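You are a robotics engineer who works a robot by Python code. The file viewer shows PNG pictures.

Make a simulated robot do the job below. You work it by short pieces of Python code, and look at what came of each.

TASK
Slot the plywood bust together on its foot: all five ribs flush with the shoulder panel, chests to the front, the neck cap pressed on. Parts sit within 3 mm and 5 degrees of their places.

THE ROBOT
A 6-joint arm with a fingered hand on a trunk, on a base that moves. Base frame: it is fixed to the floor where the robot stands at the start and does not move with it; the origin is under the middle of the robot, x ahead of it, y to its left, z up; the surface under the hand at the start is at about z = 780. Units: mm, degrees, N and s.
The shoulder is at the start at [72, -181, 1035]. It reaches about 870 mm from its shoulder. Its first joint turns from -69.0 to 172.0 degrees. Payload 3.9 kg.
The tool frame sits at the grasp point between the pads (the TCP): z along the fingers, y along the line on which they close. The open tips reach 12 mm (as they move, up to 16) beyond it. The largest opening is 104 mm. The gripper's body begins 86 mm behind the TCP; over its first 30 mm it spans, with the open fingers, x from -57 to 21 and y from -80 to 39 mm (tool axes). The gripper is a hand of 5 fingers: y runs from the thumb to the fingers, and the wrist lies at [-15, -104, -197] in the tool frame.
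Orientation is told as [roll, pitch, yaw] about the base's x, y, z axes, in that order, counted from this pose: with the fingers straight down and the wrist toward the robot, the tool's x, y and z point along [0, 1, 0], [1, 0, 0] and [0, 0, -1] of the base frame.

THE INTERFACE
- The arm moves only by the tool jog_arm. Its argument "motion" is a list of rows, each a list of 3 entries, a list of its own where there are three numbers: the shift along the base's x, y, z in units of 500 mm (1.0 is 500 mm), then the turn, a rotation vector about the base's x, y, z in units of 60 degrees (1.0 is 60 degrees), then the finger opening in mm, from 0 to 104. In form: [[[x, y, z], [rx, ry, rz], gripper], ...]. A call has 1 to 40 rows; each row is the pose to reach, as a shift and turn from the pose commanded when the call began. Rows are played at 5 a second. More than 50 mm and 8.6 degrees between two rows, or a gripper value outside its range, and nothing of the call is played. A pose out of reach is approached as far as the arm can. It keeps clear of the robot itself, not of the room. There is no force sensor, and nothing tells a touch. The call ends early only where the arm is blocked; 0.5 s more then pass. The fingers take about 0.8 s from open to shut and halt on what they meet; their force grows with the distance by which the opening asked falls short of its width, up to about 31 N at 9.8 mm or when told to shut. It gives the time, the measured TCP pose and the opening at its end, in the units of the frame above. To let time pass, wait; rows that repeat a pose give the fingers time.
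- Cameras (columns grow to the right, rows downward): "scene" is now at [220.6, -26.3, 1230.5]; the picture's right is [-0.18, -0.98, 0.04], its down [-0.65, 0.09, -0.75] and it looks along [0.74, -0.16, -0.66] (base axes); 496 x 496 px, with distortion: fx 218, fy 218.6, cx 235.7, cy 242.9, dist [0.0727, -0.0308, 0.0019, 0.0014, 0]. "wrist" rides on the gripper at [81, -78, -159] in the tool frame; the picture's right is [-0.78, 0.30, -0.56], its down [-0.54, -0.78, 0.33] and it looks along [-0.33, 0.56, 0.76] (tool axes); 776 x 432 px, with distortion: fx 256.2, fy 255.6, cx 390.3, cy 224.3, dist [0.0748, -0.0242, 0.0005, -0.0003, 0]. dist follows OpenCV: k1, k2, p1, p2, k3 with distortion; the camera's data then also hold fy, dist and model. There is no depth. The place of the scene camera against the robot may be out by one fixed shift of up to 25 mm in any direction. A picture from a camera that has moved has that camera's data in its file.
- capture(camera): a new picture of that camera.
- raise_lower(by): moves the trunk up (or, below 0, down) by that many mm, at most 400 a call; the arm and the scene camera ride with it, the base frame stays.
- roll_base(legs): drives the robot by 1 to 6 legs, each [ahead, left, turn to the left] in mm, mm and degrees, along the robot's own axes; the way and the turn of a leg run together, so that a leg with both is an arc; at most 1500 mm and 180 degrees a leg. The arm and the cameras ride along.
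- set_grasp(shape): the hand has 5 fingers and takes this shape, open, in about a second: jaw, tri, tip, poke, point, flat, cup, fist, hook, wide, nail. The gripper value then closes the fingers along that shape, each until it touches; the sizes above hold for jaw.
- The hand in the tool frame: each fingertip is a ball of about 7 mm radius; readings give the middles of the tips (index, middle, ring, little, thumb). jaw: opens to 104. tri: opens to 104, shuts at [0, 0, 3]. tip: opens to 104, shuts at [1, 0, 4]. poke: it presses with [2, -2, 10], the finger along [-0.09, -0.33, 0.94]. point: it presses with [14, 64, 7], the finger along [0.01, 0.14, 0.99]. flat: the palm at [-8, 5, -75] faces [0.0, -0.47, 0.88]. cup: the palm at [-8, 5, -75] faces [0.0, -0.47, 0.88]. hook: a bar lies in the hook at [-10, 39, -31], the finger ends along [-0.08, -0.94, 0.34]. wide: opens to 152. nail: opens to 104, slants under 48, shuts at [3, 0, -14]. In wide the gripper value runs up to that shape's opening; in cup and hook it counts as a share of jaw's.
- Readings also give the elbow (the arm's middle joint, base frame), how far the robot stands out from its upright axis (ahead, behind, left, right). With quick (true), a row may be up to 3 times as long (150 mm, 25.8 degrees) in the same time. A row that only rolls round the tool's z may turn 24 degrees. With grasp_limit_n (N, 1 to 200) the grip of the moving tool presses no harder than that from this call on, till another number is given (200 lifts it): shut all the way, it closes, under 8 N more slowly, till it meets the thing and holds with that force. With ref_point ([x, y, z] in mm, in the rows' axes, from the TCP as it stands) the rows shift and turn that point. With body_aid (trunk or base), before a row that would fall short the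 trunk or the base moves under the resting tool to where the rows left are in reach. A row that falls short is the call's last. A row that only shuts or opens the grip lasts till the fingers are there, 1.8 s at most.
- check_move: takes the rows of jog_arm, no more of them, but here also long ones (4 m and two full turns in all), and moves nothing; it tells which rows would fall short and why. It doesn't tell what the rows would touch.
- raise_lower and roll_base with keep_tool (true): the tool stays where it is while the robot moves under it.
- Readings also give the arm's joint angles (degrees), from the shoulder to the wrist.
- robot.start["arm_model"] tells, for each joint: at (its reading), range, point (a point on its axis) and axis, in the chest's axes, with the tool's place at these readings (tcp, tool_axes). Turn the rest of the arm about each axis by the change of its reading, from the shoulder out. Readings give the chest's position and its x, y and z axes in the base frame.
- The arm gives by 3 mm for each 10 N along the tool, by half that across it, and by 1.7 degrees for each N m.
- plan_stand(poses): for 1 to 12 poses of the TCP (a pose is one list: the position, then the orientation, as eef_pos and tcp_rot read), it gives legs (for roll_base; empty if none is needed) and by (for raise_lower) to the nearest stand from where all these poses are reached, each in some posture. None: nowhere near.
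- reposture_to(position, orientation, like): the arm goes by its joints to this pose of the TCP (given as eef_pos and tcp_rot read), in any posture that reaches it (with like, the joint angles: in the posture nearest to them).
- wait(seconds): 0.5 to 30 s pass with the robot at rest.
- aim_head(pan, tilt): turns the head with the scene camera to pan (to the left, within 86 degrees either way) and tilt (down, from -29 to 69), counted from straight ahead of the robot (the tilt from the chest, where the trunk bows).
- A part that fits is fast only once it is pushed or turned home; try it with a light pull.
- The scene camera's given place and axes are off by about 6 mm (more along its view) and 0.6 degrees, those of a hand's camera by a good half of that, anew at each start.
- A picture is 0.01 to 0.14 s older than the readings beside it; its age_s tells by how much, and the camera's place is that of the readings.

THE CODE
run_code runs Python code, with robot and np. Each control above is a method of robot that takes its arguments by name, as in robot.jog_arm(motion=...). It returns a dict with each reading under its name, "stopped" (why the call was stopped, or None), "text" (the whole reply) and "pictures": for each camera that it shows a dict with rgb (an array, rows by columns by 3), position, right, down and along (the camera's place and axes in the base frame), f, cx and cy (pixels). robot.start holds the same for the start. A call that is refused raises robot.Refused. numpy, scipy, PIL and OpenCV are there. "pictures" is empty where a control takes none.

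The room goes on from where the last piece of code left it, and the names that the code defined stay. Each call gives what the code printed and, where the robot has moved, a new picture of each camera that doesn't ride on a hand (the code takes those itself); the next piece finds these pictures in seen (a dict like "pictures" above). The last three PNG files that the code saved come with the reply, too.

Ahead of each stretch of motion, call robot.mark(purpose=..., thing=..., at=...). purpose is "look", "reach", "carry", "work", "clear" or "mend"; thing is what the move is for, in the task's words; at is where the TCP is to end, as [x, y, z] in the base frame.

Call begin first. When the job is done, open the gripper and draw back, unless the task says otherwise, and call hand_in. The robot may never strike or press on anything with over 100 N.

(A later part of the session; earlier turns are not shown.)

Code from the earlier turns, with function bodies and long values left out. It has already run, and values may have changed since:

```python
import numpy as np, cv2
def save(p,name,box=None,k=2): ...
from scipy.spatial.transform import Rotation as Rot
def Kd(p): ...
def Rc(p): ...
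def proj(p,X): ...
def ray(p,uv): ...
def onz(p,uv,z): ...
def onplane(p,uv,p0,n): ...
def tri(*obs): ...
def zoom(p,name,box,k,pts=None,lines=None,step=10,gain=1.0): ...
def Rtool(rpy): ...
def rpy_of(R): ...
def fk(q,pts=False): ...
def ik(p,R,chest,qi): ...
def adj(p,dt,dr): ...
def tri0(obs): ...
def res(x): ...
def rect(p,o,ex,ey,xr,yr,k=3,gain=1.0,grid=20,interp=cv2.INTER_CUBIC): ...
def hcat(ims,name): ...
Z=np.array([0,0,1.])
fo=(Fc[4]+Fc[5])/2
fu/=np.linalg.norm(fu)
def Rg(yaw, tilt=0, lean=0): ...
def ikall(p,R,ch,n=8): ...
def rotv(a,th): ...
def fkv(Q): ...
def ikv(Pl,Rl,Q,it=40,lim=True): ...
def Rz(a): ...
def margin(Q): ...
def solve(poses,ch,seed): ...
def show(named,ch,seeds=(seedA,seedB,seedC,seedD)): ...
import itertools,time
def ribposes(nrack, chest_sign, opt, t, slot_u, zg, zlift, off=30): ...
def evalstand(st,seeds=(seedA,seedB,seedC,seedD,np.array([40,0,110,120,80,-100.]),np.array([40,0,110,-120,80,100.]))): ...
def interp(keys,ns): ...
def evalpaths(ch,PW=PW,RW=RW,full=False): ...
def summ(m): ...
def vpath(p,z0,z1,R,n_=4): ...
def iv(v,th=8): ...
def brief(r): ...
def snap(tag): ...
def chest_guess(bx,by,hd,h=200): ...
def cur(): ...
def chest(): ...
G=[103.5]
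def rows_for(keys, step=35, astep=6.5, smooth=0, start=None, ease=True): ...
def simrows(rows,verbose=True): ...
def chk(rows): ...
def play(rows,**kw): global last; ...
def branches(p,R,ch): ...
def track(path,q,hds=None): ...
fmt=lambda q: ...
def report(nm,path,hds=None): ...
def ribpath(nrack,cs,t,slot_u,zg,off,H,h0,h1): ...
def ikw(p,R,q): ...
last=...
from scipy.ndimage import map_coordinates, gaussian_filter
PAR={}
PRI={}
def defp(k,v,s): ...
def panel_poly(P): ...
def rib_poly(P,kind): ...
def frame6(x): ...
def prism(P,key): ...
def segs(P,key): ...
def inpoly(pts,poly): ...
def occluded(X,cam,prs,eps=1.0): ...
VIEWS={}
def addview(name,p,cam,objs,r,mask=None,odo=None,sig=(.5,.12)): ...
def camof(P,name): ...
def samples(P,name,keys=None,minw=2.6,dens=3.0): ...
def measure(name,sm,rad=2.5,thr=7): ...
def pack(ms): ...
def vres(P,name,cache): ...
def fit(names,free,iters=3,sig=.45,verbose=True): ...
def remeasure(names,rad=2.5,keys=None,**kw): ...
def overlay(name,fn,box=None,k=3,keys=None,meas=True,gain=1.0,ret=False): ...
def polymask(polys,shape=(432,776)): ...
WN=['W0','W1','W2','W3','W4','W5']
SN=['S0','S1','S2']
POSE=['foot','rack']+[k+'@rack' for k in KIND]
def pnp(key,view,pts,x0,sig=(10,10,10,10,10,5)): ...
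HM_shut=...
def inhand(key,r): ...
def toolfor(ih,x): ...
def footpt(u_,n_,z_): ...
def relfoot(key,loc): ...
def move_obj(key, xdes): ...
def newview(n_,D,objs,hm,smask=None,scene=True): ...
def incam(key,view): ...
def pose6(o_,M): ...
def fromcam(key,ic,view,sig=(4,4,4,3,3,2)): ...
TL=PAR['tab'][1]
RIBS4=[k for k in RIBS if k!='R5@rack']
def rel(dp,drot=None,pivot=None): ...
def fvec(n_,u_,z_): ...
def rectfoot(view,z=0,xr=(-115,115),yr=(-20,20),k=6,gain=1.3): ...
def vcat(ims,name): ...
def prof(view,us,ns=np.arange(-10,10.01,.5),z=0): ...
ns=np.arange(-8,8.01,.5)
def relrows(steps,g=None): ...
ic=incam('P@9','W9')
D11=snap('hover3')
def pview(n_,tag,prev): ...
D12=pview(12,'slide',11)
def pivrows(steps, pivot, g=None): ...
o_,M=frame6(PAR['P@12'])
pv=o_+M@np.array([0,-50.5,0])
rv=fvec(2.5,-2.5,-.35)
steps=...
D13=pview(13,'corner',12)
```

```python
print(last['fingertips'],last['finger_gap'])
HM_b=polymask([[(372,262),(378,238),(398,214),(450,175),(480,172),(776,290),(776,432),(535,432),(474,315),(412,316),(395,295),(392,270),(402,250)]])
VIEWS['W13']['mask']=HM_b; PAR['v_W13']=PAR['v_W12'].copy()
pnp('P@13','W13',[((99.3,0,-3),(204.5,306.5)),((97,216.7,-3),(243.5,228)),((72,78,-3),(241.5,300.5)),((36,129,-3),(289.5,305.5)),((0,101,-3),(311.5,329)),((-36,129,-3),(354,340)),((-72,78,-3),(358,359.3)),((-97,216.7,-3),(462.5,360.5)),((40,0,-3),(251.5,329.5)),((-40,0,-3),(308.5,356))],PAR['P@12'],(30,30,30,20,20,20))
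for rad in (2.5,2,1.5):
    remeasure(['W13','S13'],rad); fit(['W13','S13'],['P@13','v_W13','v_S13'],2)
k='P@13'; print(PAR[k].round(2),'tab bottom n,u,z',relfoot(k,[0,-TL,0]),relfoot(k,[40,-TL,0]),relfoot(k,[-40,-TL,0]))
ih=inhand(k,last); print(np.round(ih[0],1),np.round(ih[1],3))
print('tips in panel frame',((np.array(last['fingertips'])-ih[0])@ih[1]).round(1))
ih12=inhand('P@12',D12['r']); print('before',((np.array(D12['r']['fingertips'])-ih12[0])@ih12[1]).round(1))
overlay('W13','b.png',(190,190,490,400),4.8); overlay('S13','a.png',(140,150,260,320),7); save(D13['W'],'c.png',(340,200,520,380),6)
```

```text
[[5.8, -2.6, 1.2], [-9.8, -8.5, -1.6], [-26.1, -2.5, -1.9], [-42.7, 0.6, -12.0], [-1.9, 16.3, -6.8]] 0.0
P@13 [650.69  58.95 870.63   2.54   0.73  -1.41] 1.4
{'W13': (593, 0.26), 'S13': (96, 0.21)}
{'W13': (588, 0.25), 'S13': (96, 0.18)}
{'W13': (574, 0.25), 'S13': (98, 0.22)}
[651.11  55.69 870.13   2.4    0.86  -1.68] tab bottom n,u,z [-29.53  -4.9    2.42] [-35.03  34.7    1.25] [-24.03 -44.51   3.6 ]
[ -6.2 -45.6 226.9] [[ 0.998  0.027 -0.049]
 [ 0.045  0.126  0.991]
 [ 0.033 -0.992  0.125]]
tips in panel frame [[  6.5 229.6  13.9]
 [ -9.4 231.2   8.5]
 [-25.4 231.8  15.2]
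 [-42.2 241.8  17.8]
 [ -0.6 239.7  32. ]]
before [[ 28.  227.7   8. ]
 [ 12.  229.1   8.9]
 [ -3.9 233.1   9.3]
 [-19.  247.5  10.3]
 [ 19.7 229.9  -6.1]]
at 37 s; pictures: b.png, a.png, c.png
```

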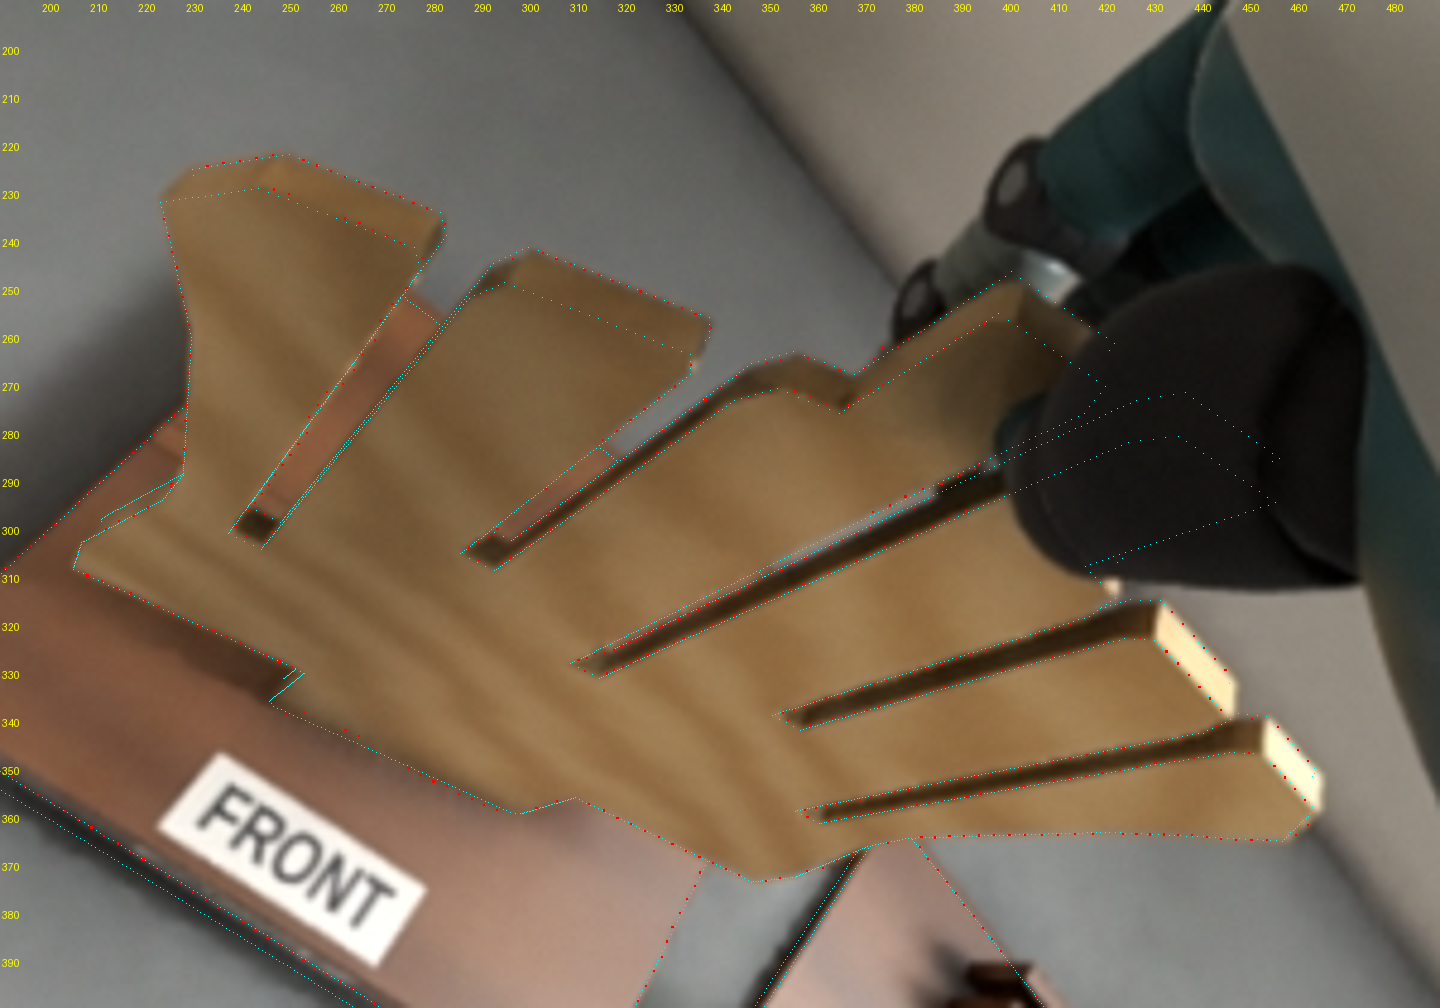

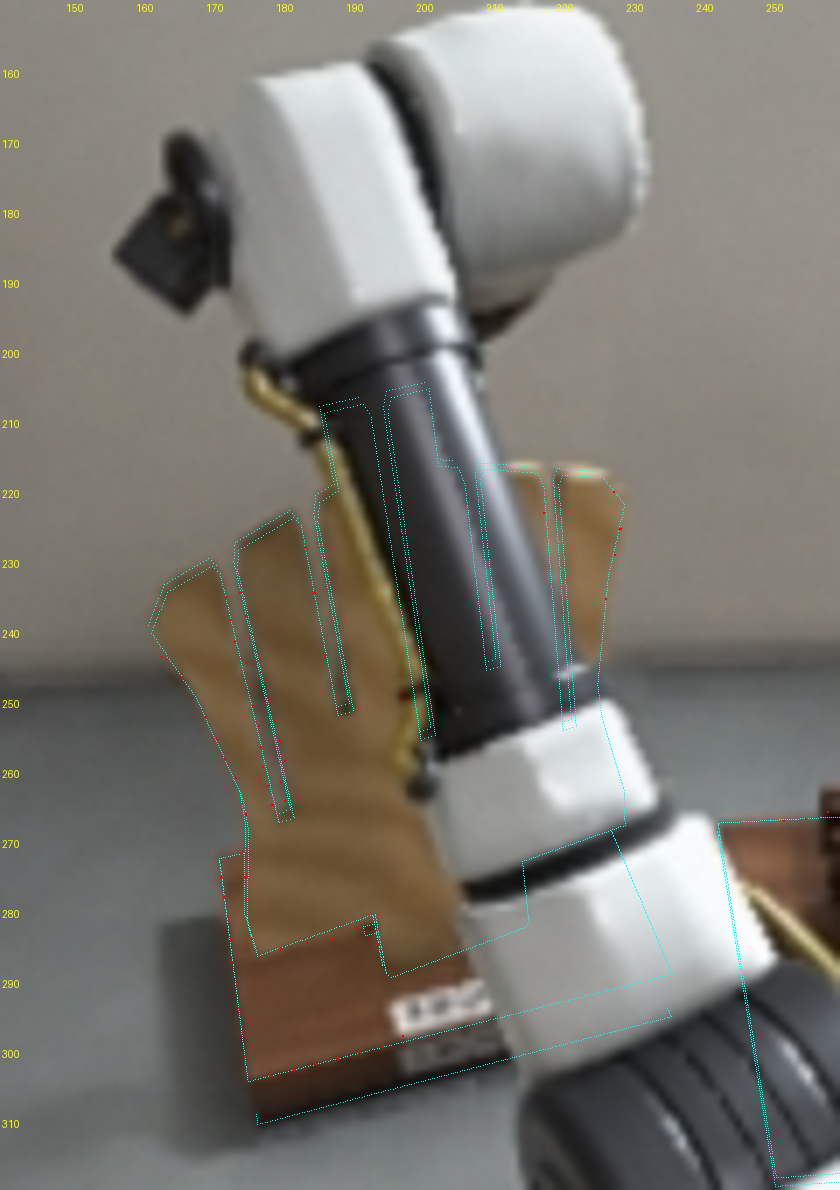

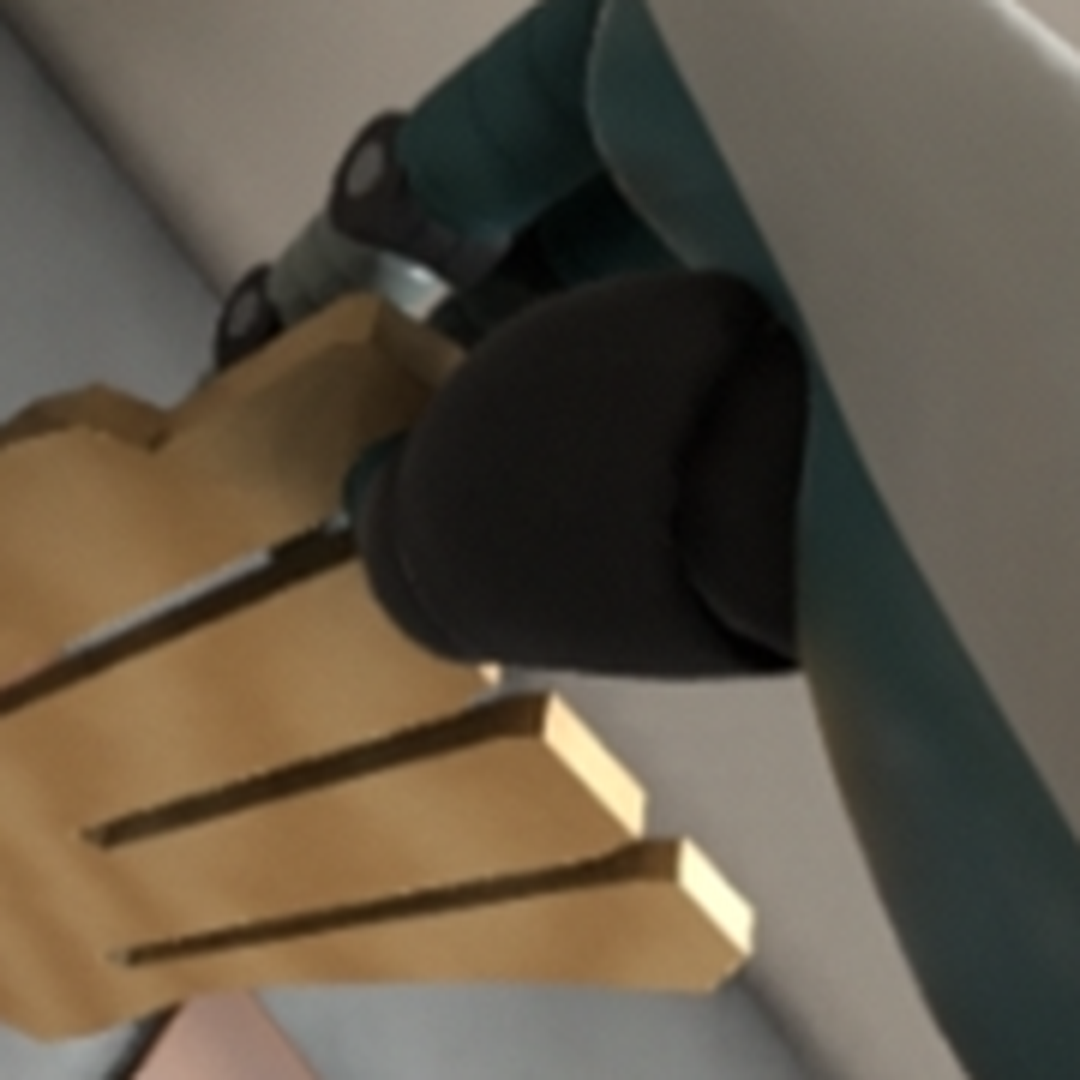

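```python
def pview(n_,tag,prev,hm=None):
    D=snap(tag); newview(n_,D,['foot','rack','P@%d'%n_]+RIBS4,HM_b if hm is None else hm,VIEWS['S8']['mask']); PAR['v_W%d'%n_]=PAR['v_W%d'%prev].copy(); fromcam('P@%d'%n_,incam('P@%d'%prev,'W%d'%prev),'W%d'%n_)
    vs=['W%d'%n_,'S%d'%n_]
    for rad in (3,2,1.5):
        remeasure(vs,rad); fit(vs,['P@%d'%n_]+['v_'+v for v in vs],2,verbose=rad<2)
    k='P@%d'%n_; print(PAR[k].round(2),'tab bottom n,u,z',relfoot(k,[0,-TL,0]),relfoot(k,[40,-TL,0]),relfoot(k,[-40,-TL,0]),'incam',incam(k,vs[0])[0].round(1))
    ih=inhand(k,last); print('tips',last['fingertips'],'in panel frame',((np.array(last['fingertips'])-ih[0])@ih[1]).round(1).tolist())
    return D
print(incam('P@13','W13')[0].round(1))
play(relrows([fvec(0,0,2.5),fvec(0,0,5),fvec(0,0,8)])); D14=pview(14,'lift',13)
overlay('W14','b.png',(190,190,490,400),4.8)
```

```text
[-138.3  151.1  340.3]
{'stopped': None, 'time': 37.8, 'eef_pos': [669.8, 65.2, 1109.2], 'tcp_rot': [-0.1, -6.3, 5.2], 'finger_gap': 0.0, 'joint angles': [57.2, 3.5, 0.0, 82.3, 0.0, -94.6, 2.6], 'robot x, y, heading': [-22.3, 212.8, 9.6], 'chest position': [-42.3, 207.8, 1251.5], 'head pan, tilt': [-33.0, 36.0], 'trunk travel left (down, up)': [-355.0, 103.0]}
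{'W14': (577, 0.24), 'S14': (94, 0.16)}
[652.23  54.71 878.21   2.41   0.79  -1.85] tab bottom n,u,z [-28.23  -5.9   10.51] [-33.73  33.7    9.21] [-22.73 -45.5   11.8 ] incam [-137.6  150.9  341. ]
tips [[5.8, -2.6, 1.2], [-10.2, -8.1, -1.3], [-26.1, -2.5, -1.9], [-41.2, 0.3, -12.8], [-0.9, 15.8, -7.1]] in panel frame [[8.0, 230.1, 12.1], [-8.3, 231.4, 7.1], [-23.9, 232.2, 13.4], [-39.3, 242.9, 15.6], [1.8, 240.4, 29.7]]
at 38 s; pictures: scene, b.png
```

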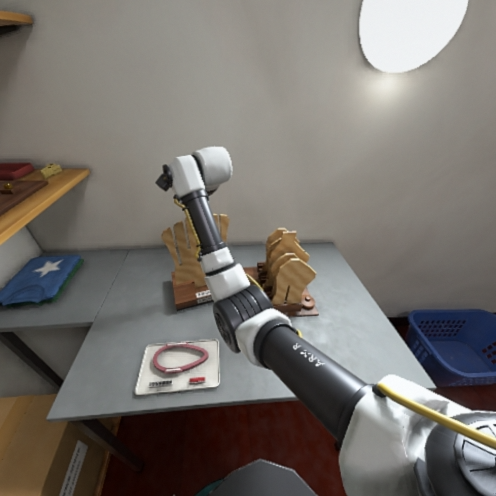

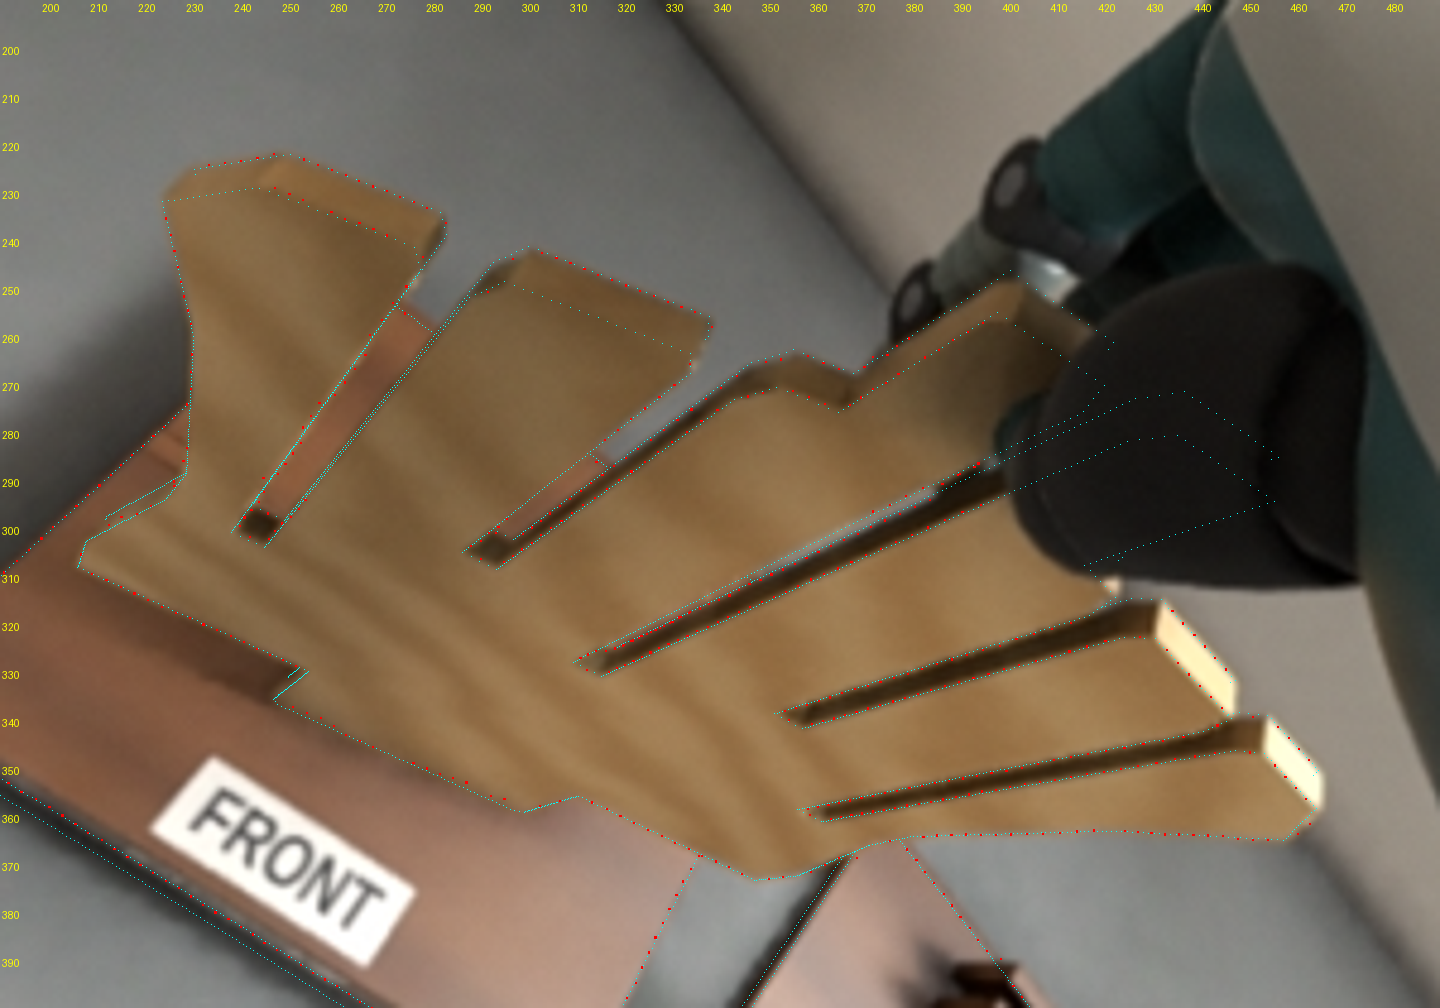

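```python
_segs=segs
def segs(P,key):
    S=_segs(P,key)
    if key=='foot':
        poly,o_,M,t=prism(P,key); b=P['footd'][3]
        E=np.array([[(s*46,w,t/2),(s*104,w,t/2)] for s in (-1,1) for w in (-b,b)])@M.T+o_
        S=np.concatenate([S,E])
    return S
_measure=measure
def measure(name,sm,rad=2.5,thr=7):
    a=[s for s in sm if not(s[0]=='foot' and s[1]>=12)]; b=[s for s in sm if s[0]=='foot' and s[1]>=12]
    out=_measure(name,a,rad,thr); V=VIEWS[name]
    if b and V['cam']=='W' and name not in('W0','W1','W2'):
        U=np.array([s[3] for s in b]); N=np.array([s[4] for s in b]); T=np.c_[-N[:,1],N[:,0]]; ds=np.arange(-3,3.01,.125)
        pts=U[:,None,None]+N[:,None,None]*ds[None,:,None,None]+T[:,None,None]*np.arange(-3,3.1)[None,None,:,None]
        I=map_coordinates(V['img'][0],[pts[...,1],pts[...,0]],order=3,mode='nearest').mean(2)
        g=np.minimum(I[:,20:],I[:,:-20])-I[:,10:-10]; dd=ds[10:-10]
        for k,s in enumerate(b):
            j=g[k].argmax()
            if g[k,j]>2.5 and 0<j<len(dd)-1: out.append((s[0],s[1],s[2],U[k]+N[k]*dd[j],N[k],g[k,j]))
    return out
NEAR=['W8','W9','W10','W11','W12','W13','W14']; NS=['S8','S9','S10','S11','S12','S13','S14']
PAR['foot'][0]+=1.0
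ALLV=WN+SN+['W7','S7']+NEAR+NS; PK=['P@%d'%i for i in range(7,15)]
t0=time.time()
for rad in (2.0,1.5):
    remeasure(ALLV,rad); fit(ALLV,['mW','mS','shS','odo0','tab','footd','rackd','th','pan','pslot']+PK+POSE+['v_'+n for n in ALLV],1,verbose=rad<2)
print(time.time()-t0)
for k in ('mW','foot','footd','rack','tab','pslot','th','pan'): print(k,PAR[k].round(2),fit.sd[k].round(2))
for v in WN+NEAR: print(v,PAR['v_'+v].round(2))
TL=PAR['tab'][1]
for k in PK[1:]: print(k,PAR[k].round(2),relfoot(k,[0,-TL,0]),relfoot(k,[40,-TL,0]),relfoot(k,[-40,-TL,0]))
vcat([rectfoot(v) for v in ('W4','W5','W9','W11','W12')],'a.png')
```

```text
{'W0': (642, 0.22), 'W1': (387, 0.13), 'W2': (256, 0.21), 'W3': (641, 0.14), 'W4': (727, 0.24), 'W5': (694, 0.15), 'S0': (337, 0.13), 'S1': (263, 0.15), 'S2': (169, 0.14), 'W7': (751, 0.14), 'S7': (149, 0.13), 'W8': (469, 0.14), 'W9': (508, 0.17), 'W10': (496, 0.15), 'W11': (486, 0.16), 'W12': (509, 0.14), 'W13': (564, 0.21), 'W14': (573, 0.2), 'S8': (98, 0.13), 'S9': (96, 0.12), 'S10': (92, 0.14), 'S11': (93, 0.13), 'S12': (93, 0.13), 'S13': (96, 0.14), 'S14': (94, 0.14)}
20.03862500190735
mW [ 0.75  1.85  0.43 -0.19 -0.21  0.07] [0.94 0.87 0.99 0.08 0.07 0.09]
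foot [679.97  55.92  -5.5  819.08] [0.88 0.89 0.11 1.03]
footd [109.38  79.77  40.54   3.38] [0.12 0.09 0.2  0.03]
rack [ 558.56 -203.55  -18.66  787.59] [0.9  0.83 0.11 1.07]
tab [39.6  49.05  2.  ] [0.27 0.42 2.  ]
pslot [ 35.88   3.4    6.88   5.29  79.66 130.4  100.74] [0.04 0.02 0.48 0.68 0.41 0.39 0.55]
th [5.98] [0.03]
pan [ 99.5    0.    99.72  25.04  89.63  80.06  88.23 100.28  97.19 163.64 107.23 199.84  97.27 216.88  21.94 243.41  21.79 279.82] [0.66 2.5  0.53 2.32 0.46 2.22 0.29 1.9  0.23 1.02 0.14 0.44 0.25 0.39 0.13 0.41 0.14 0.51]
W0 [ 0.05  0.22  0.05  0.01  0.01 -0.04]
W1 [-0.06 -0.26  0.26 -0.02 -0.03 -0.02]
W2 [-0.04  0.31 -0.12  0.11 -0.01 -0.  ]
W3 [-0.25 -0.05 -0.25 -0.01  0.08  0.01]
W4 [ 0.24  0.22  0.24  0.07 -0.02 -0.03]
W5 [-0.2  -0.37 -0.44 -0.05  0.02 -0.14]
W8 [-0.16 -0.15 -0.42  0.01  0.08  0.06]
W9 [-0.38  0.24  0.28 -0.03  0.07  0.07]
W10 [-0.18 -0.08 -0.14 -0.05  0.05  0.17]
W11 [-0.13 -0.15 -0.65 -0.05  0.08  0.27]
W12 [-0.41 -0.28 -0.13 -0.15  0.08  0.18]
W13 [ 0.7   0.22  1.19  0.09 -0.25 -0.26]
W14 [ 0.3  -0.15  0.8  -0.04 -0.14 -0.18]
P@8 [675.88  56.06 881.92  -4.38   0.96   0.4 ] [-4.92  0.08 13.79] [-5.71 40.07 14.07] [ -4.14 -39.91  13.51]
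P@9 [681.02  56.65 873.8   -5.13  -0.04   0.07] [1.01 0.89 5.67] [ 0.75 40.89  5.71] [  1.27 -39.11   5.62]
P@10 [678.47  56.27 869.29  -5.66   0.05  -0.03] [-1.57  0.17  1.16] [-1.45 40.17  1.14] [ -1.68 -39.83   1.19]
P@11 [678.6   56.18 868.74  -5.25   0.4    0.13] [-1.74  0.24  0.61] [-1.91 40.24  0.71] [ -1.56 -39.76   0.52]
P@12 [682.31  55.83 869.49  -5.05   0.23   0.16] [2.14 0.27 1.36] [ 1.82 40.27  1.48] [  2.45 -39.72   1.25]
P@13 [650.75  55.22 869.57   2.29   0.95  -1.63] [-29.64  -4.99   1.47] [-35.06  34.63   0.33] [-24.22 -44.6    2.61]
P@14 [651.86  54.24 877.75   2.27   0.88  -1.8 ] [-28.36  -5.99   9.65] [-33.77  33.62   8.39] [-22.95 -45.6   10.9 ]
at 38 s; pictures: a.png
```

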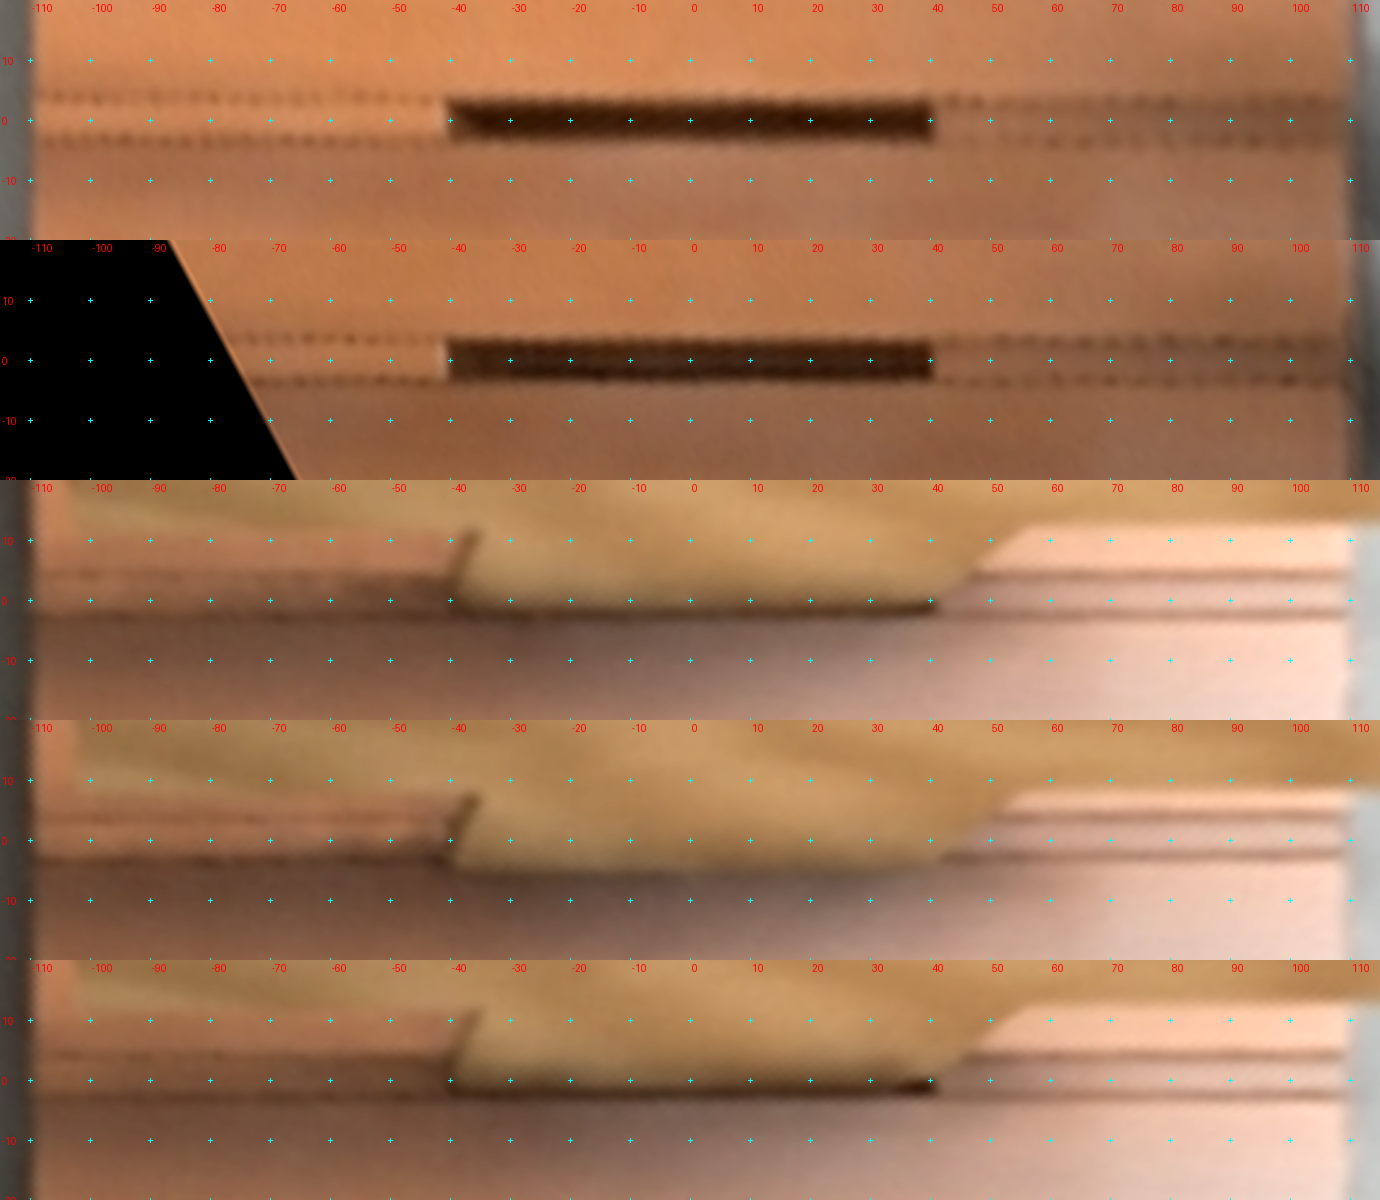

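```python
def pview(n_,tag,prev,hm=None):
    D=snap(tag); newview(n_,D,['foot','P@%d'%n_],HM_b if hm is None else hm,VIEWS['S8']['mask']); fromcam('P@%d'%n_,incam('P@%d'%prev,'W%d'%prev),'W%d'%n_)
    vs=['W%d'%n_,'S%d'%n_]
    for rad in (3,2,1.5):
        remeasure(vs,rad); fit(vs,['P@%d'%n_]+['v_'+v for v in vs],2,verbose=rad<2)
    k='P@%d'%n_; print(PAR[k].round(2),'tab bottom n,u,z',relfoot(k,[0,-TL,0]),relfoot(k,[36,-TL,0]),relfoot(k,[-36,-TL,0]),'incam',incam(k,vs[0])[0].round(1),PAR['v_'+vs[0]].round(2))
    ih=inhand(k,last); print('tips',last['fingertips'],'in panel frame',((np.array(last['fingertips'])-ih[0])@ih[1]).round(1).tolist())
    return D
TL=50.0; F=PAR['foot']
def panel_at(n_,u_,z_,lean,roll,yaw=0):
    x=np.r_[0,0,0,F[2]+yaw,lean,roll]; _,M=frame6(x); x[:3]=footpt(u_,n_,z_)+M[:,1]*TL; return x
robot.mark(purpose='carry',thing='shoulder panel',at=list(map(float,fo+Z*1070)))
rows=rows_for([move_obj('P@14',panel_at(2.5,0,6,-2,2))+(0,)],step=9,astep=2.2)
if chk(rows):
    play(rows); D15=pview(15,'hover4',14)
    vcat([rectfoot(v) for v in ('W15',)],'a.png'); overlay('W15','b.png',(190,190,490,420),4.8)
```

```text
rows 7 min margin 21.1 max dq 1.4 err 0.0 end [ 56.   5.  81.  -1. -89.  10.]
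every row is in reach
{'stopped': None, 'time': 39.8, 'eef_pos': [688.4, 47.7, 1108.3], 'tcp_rot': [3.6, -9.4, -3.2], 'finger_gap': 0.0, 'joint angles': [56.5, 5.1, 0.0, 80.8, -1.7, -89.4, 10.3], 'robot x, y, heading': [-22.3, 212.8, 9.6], 'chest position': [-42.3, 207.7, 1251.5], 'head pan, tilt': [-33.0, 36.0], 'trunk travel left (down, up)': [-355.0, 103.0]}
{'W15': (372, 0.23), 'S15': (56, 0.19)}
[666.1   60.61 876.5   -5.07   0.53   2.79] tab bottom n,u,z [-14.75   5.78   7.47] [-15.02  41.73   9.23] [-14.47 -30.18   5.72] incam [-144.7  156.   330.1] [ 0.33 -0.47 -0.28 -0.08 -0.12 -0.01]
tips [[7.1, -2.1, 1.5], [-10.4, -9.9, -2.9], [-26.1, -2.5, -1.9], [-43.2, 0.6, -13.3], [1.7, 17.0, -8.0]] in panel frame [[7.5, 230.5, 19.1], [-10.4, 233.3, 11.4], [-25.8, 233.4, 19.5], [-43.0, 244.9, 21.4], [2.6, 243.1, 36.5]]
at 40 s; pictures: scene, a.png, b.png
```

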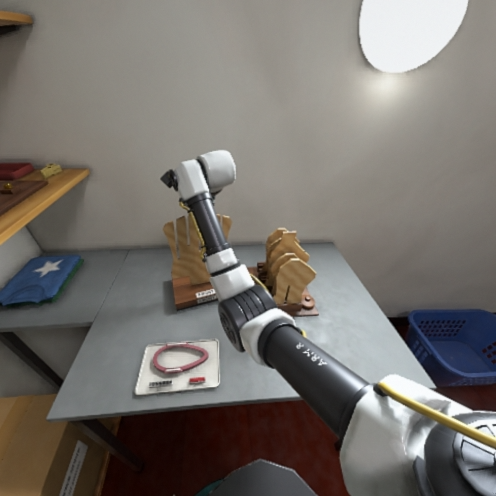

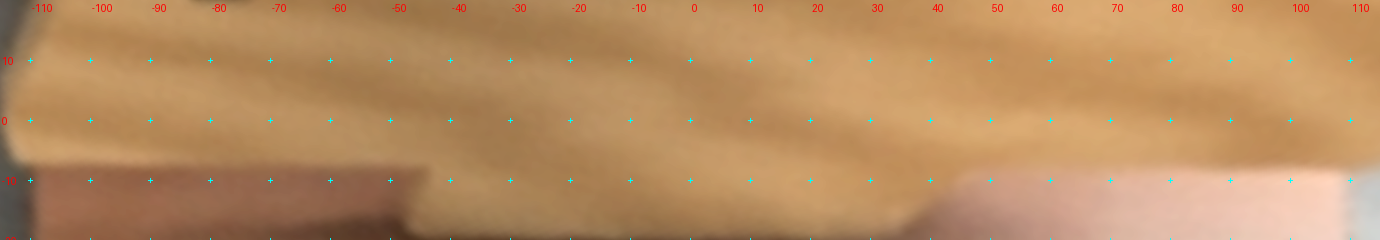

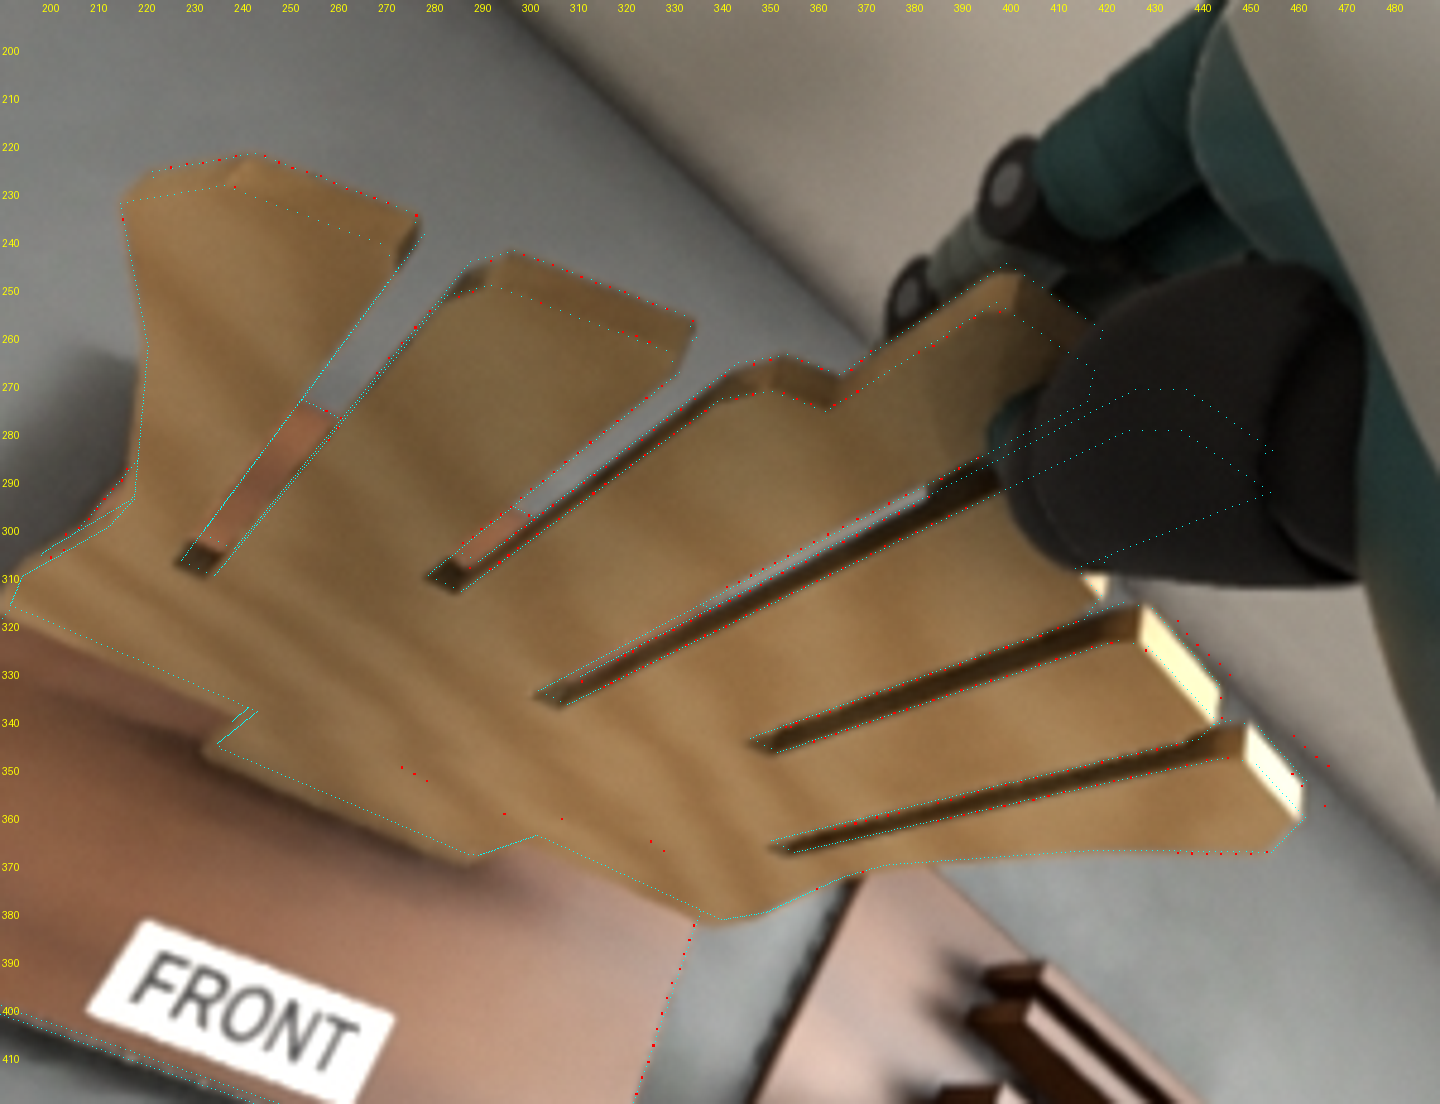

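```python
def refit(n_,rads=(3,3,2,1.5)):
    vs=['W%d'%n_,'S%d'%n_]; k='P@%d'%n_
    for rad in rads:
        PRI[k]=(PAR[k].copy(),PRI[k][1]); remeasure(vs,rad); fit(vs,[k]+['v_'+v for v in vs],2,verbose=rad<2)
    print(PAR[k].round(2),'tab bottom n,u,z',relfoot(k,[0,-TL,0]),relfoot(k,[36,-TL,0]),relfoot(k,[-36,-TL,0]),'incam',incam(k,vs[0])[0].round(1),PAR['v_'+vs[0]].round(2))
refit(15)
c=relfoot('P@15',[0,-TL,0]); dy=F[2]-PAR['P@15'][3]; o_,M=frame6(PAR['P@15']); pv=o_-M[:,1]*TL
d=fvec(-c[0],1.0-c[1],4.5-c[2]); print(d,dy)
play(pivrows([(d*s,np.array([0,0,dy*s])) for s in (.1,.3,.55,.78,.93,1)],pv)); D16=pview(16,'hover5',15); refit(16,(2,1.5))
vcat([rectfoot(v) for v in ('W16',)],'a.png'); overlay('W16','b.png',(170,190,490,420),4.5)
```

```text
{'W15': (517, 0.13), 'S15': (61, 0.13)}
[663.65  62.87 875.86  -5.07   1.25   3.36] tab bottom n,u,z [-18.03   8.28   6.88] [-18.3   44.22   8.98] [-17.76 -27.66   4.77] incam [-147.4  157.1  328.3] [ 0.42 -0.5  -0.36 -0.08 -0.12 -0.02]
[17.24870567 -8.97560319 -2.38      ] -0.43188620739911254
{'stopped': None, 'time': 41.3, 'eef_pos': [703.6, 38.7, 1106.0], 'tcp_rot': [3.7, -9.2, -3.2], 'finger_gap': 0.0, 'joint angles': [58.6, 6.4, 0.0, 75.6, -0.4, -86.4, 9.9], 'robot x, y, heading': [-22.3, 212.8, 9.6], 'chest position': [-42.2, 207.6, 1251.5], 'head pan, tilt': [-33.0, 36.0], 'trunk travel left (down, up)': [-355.0, 103.0]}
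{'W16': (632, 0.22), 'S16': (64, 0.13)}
[678.87  52.41 874.17  -4.71   1.71   2.96] tab bottom n,u,z [-2.29 -1.03  5.18] [-2.79 34.91  7.04] [ -1.79 -36.98   3.32] incam [-146.5  158.9  327.7] [ 0.3   0.17 -0.06  0.09 -0.01  0.11]
tips [[7.1, -2.1, 1.5], [-10.4, -9.9, -2.9], [-26.1, -2.5, -1.9], [-43.2, 0.6, -13.3], [1.7, 17.0, -8.0]] in panel frame [[7.4, 231.0, 16.8], [-10.4, 233.7, 8.9], [-25.9, 233.9, 17.0], [-43.0, 245.5, 18.5], [2.5, 243.9, 33.9]]
{'W16': (633, 0.22), 'S16': (64, 0.13)}
[678.86  52.42 874.15  -4.71   1.72   2.96] tab bottom n,u,z [-2.3  -1.03  5.15] [-2.8  34.92  7.01] [ -1.81 -36.98   3.3 ] incam [-146.5  158.9  327.7] [ 0.3   0.18 -0.05  0.09 -0.01  0.11]
at 41 s; pictures: scene, a.png, b.png
```

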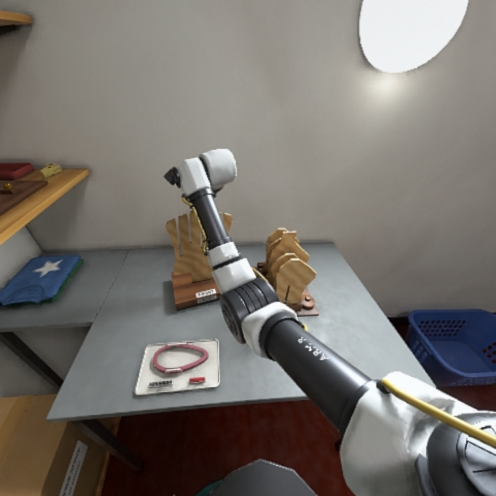

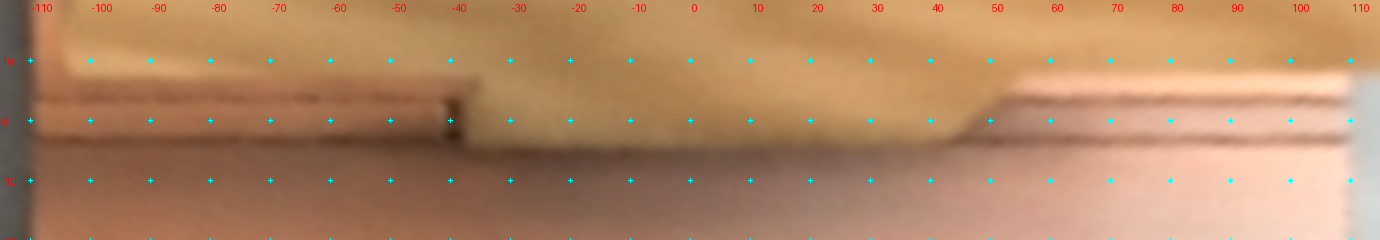

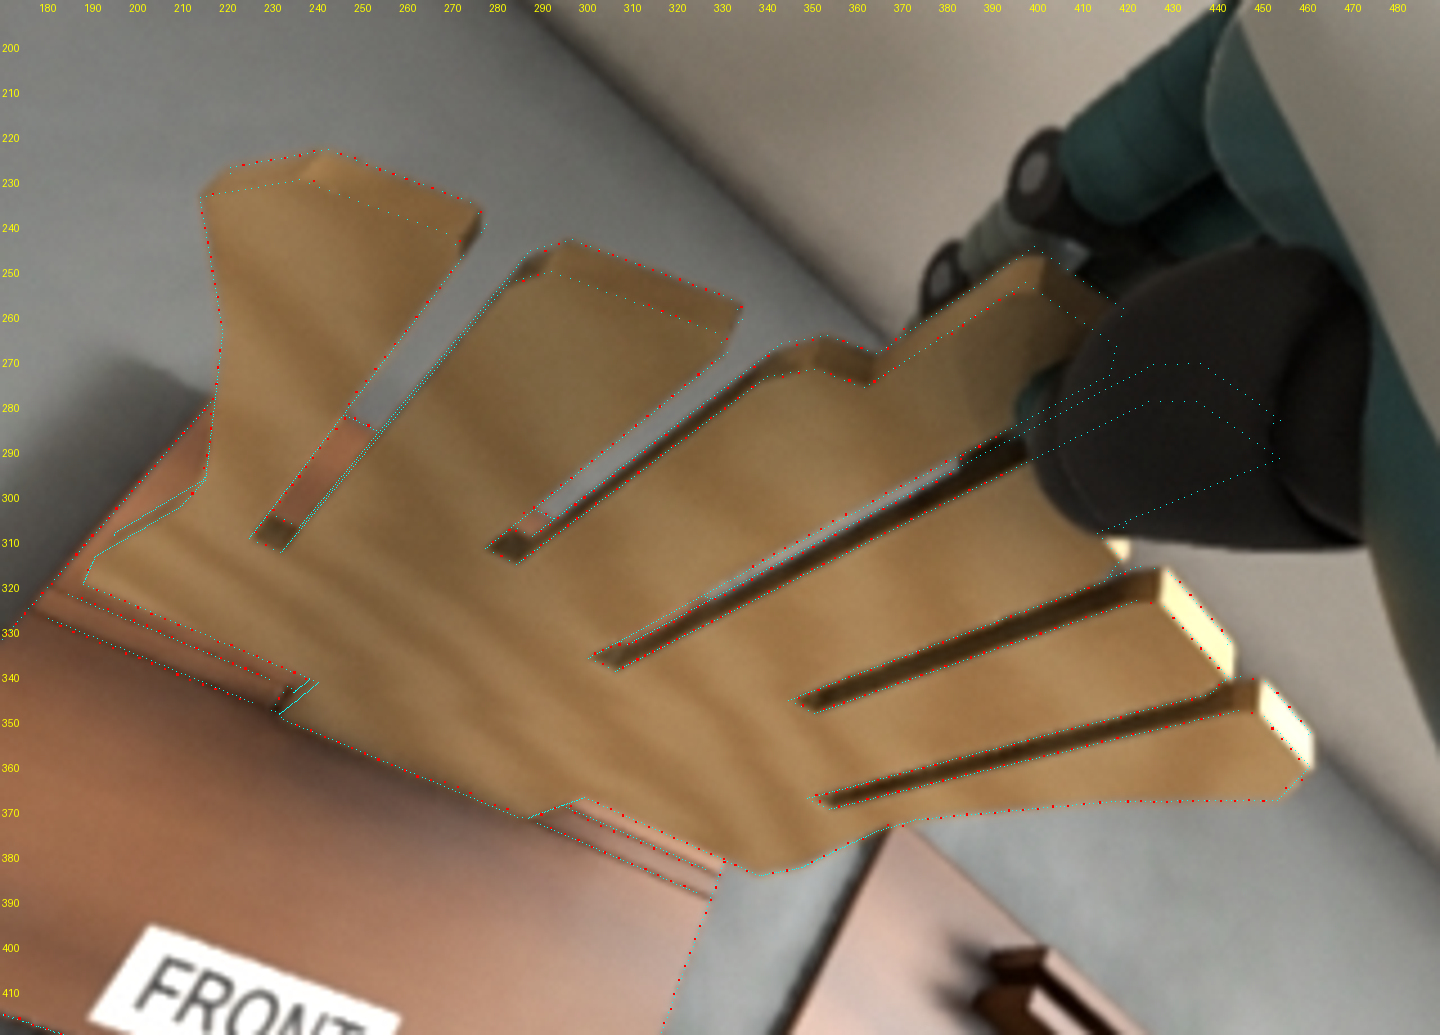

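```python
o_,M=frame6(PAR['P@16']); pv=o_+M@np.array([-36,-TL,0])
d=fvec(1.9,2.2,-1.8)
play(pivrows([(d*s,np.array([0,0,-.7*s])) for s in (.5,1)],pv)); D17=pview(17,'hover6',16)
vcat([rectfoot(v) for v in ('W16','W17')],'a.png')
```

```text
{'stopped': None, 'time': 42.1, 'eef_pos': [707.3, 39.3, 1104.4], 'tcp_rot': [3.6, -9.3, -4.0], 'finger_gap': 0.0, 'joint angles': [58.8, 6.0, 0.0, 74.7, -1.3, -85.7, 10.6], 'robot x, y, heading': [-22.3, 212.8, 9.6], 'chest position': [-42.2, 207.7, 1251.5], 'head pan, tilt': [-33.0, 36.0], 'trunk travel left (down, up)': [-355.0, 103.0]}
{'W17': (637, 0.14), 'S17': (64, 0.13)}
[681.85  53.35 873.2   -5.33   1.72   2.91] tab bottom n,u,z [0.6  0.16 4.2 ] [ 0.5  36.11  6.03] [  0.71 -35.8    2.37] incam [-146.   159.2  327.9] [ 0.29 -0.05 -0.65  0.06  0.1   0.1 ]
tips [[7.1, -2.1, 1.5], [-10.4, -9.9, -2.9], [-26.1, -2.5, -1.9], [-43.2, 0.6, -13.3], [1.7, 17.0, -8.0]] in panel frame [[7.2, 230.4, 17.7], [-10.6, 233.1, 9.8], [-26.1, 233.3, 17.8], [-43.3, 244.9, 19.2], [2.2, 243.3, 34.8]]
at 42 s; pictures: scene, a.png
```

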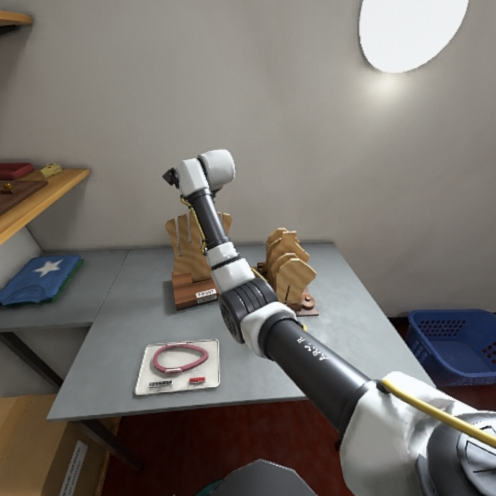

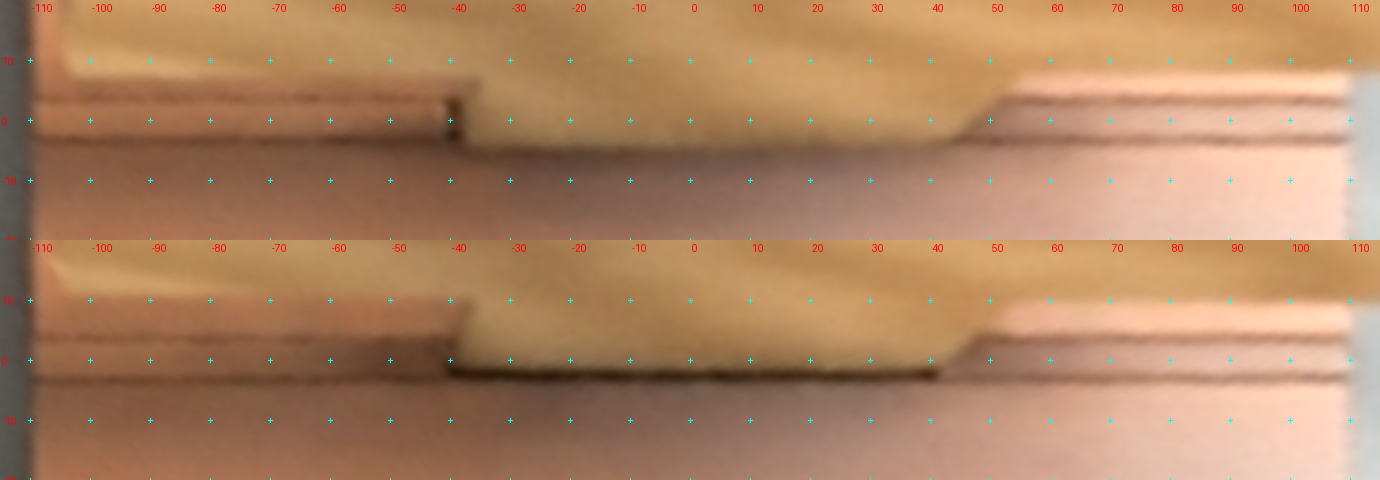

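```python
play(relrows([fvec(-.45,0,-1.5),fvec(-.55,0,-3),fvec(-.65,0,-4.5),fvec(-.75,0,-6.2)])); D18=pview(18,'enter2',17)
vcat([rectfoot(v) for v in ('W17','W18')],'a.png')
```

```text
{'stopped': None, 'time': 43.1, 'eef_pos': [706.2, 39.4, 1102.2], 'tcp_rot': [3.6, -9.4, -4.0], 'finger_gap': 0.0, 'joint angles': [58.5, 5.9, 0.0, 74.6, -1.5, -85.2, 10.7], 'robot x, y, heading': [-22.3, 212.8, 9.6], 'chest position': [-43.3, 208.4, 1252.8], 'head pan, tilt': [-33.0, 36.0], 'trunk travel left (down, up)': [-355.0, 103.0]}
{'W18': (629, 0.23), 'S18': (62, 0.14)}
[682.23  54.63 871.46  -5.37   1.5    2.82] tab bottom n,u,z [1.05 1.39 2.45] [ 0.97 37.35  4.23] [  1.14 -34.56   0.68] incam [-145.7  158.9  327.7] [ 0.72 -0.05 -0.74  0.02  0.04  0.18]
tips [[7.1, -2.1, 1.5], [-10.4, -9.9, -2.9], [-26.1, -2.5, -1.9], [-43.2, 0.6, -13.3], [1.7, 17.0, -8.0]] in panel frame [[5.5, 229.9, 17.2], [-12.3, 232.5, 9.3], [-27.7, 232.8, 17.3], [-44.9, 244.3, 18.8], [0.6, 242.7, 34.4]]
at 43 s; pictures: scene, a.png
```

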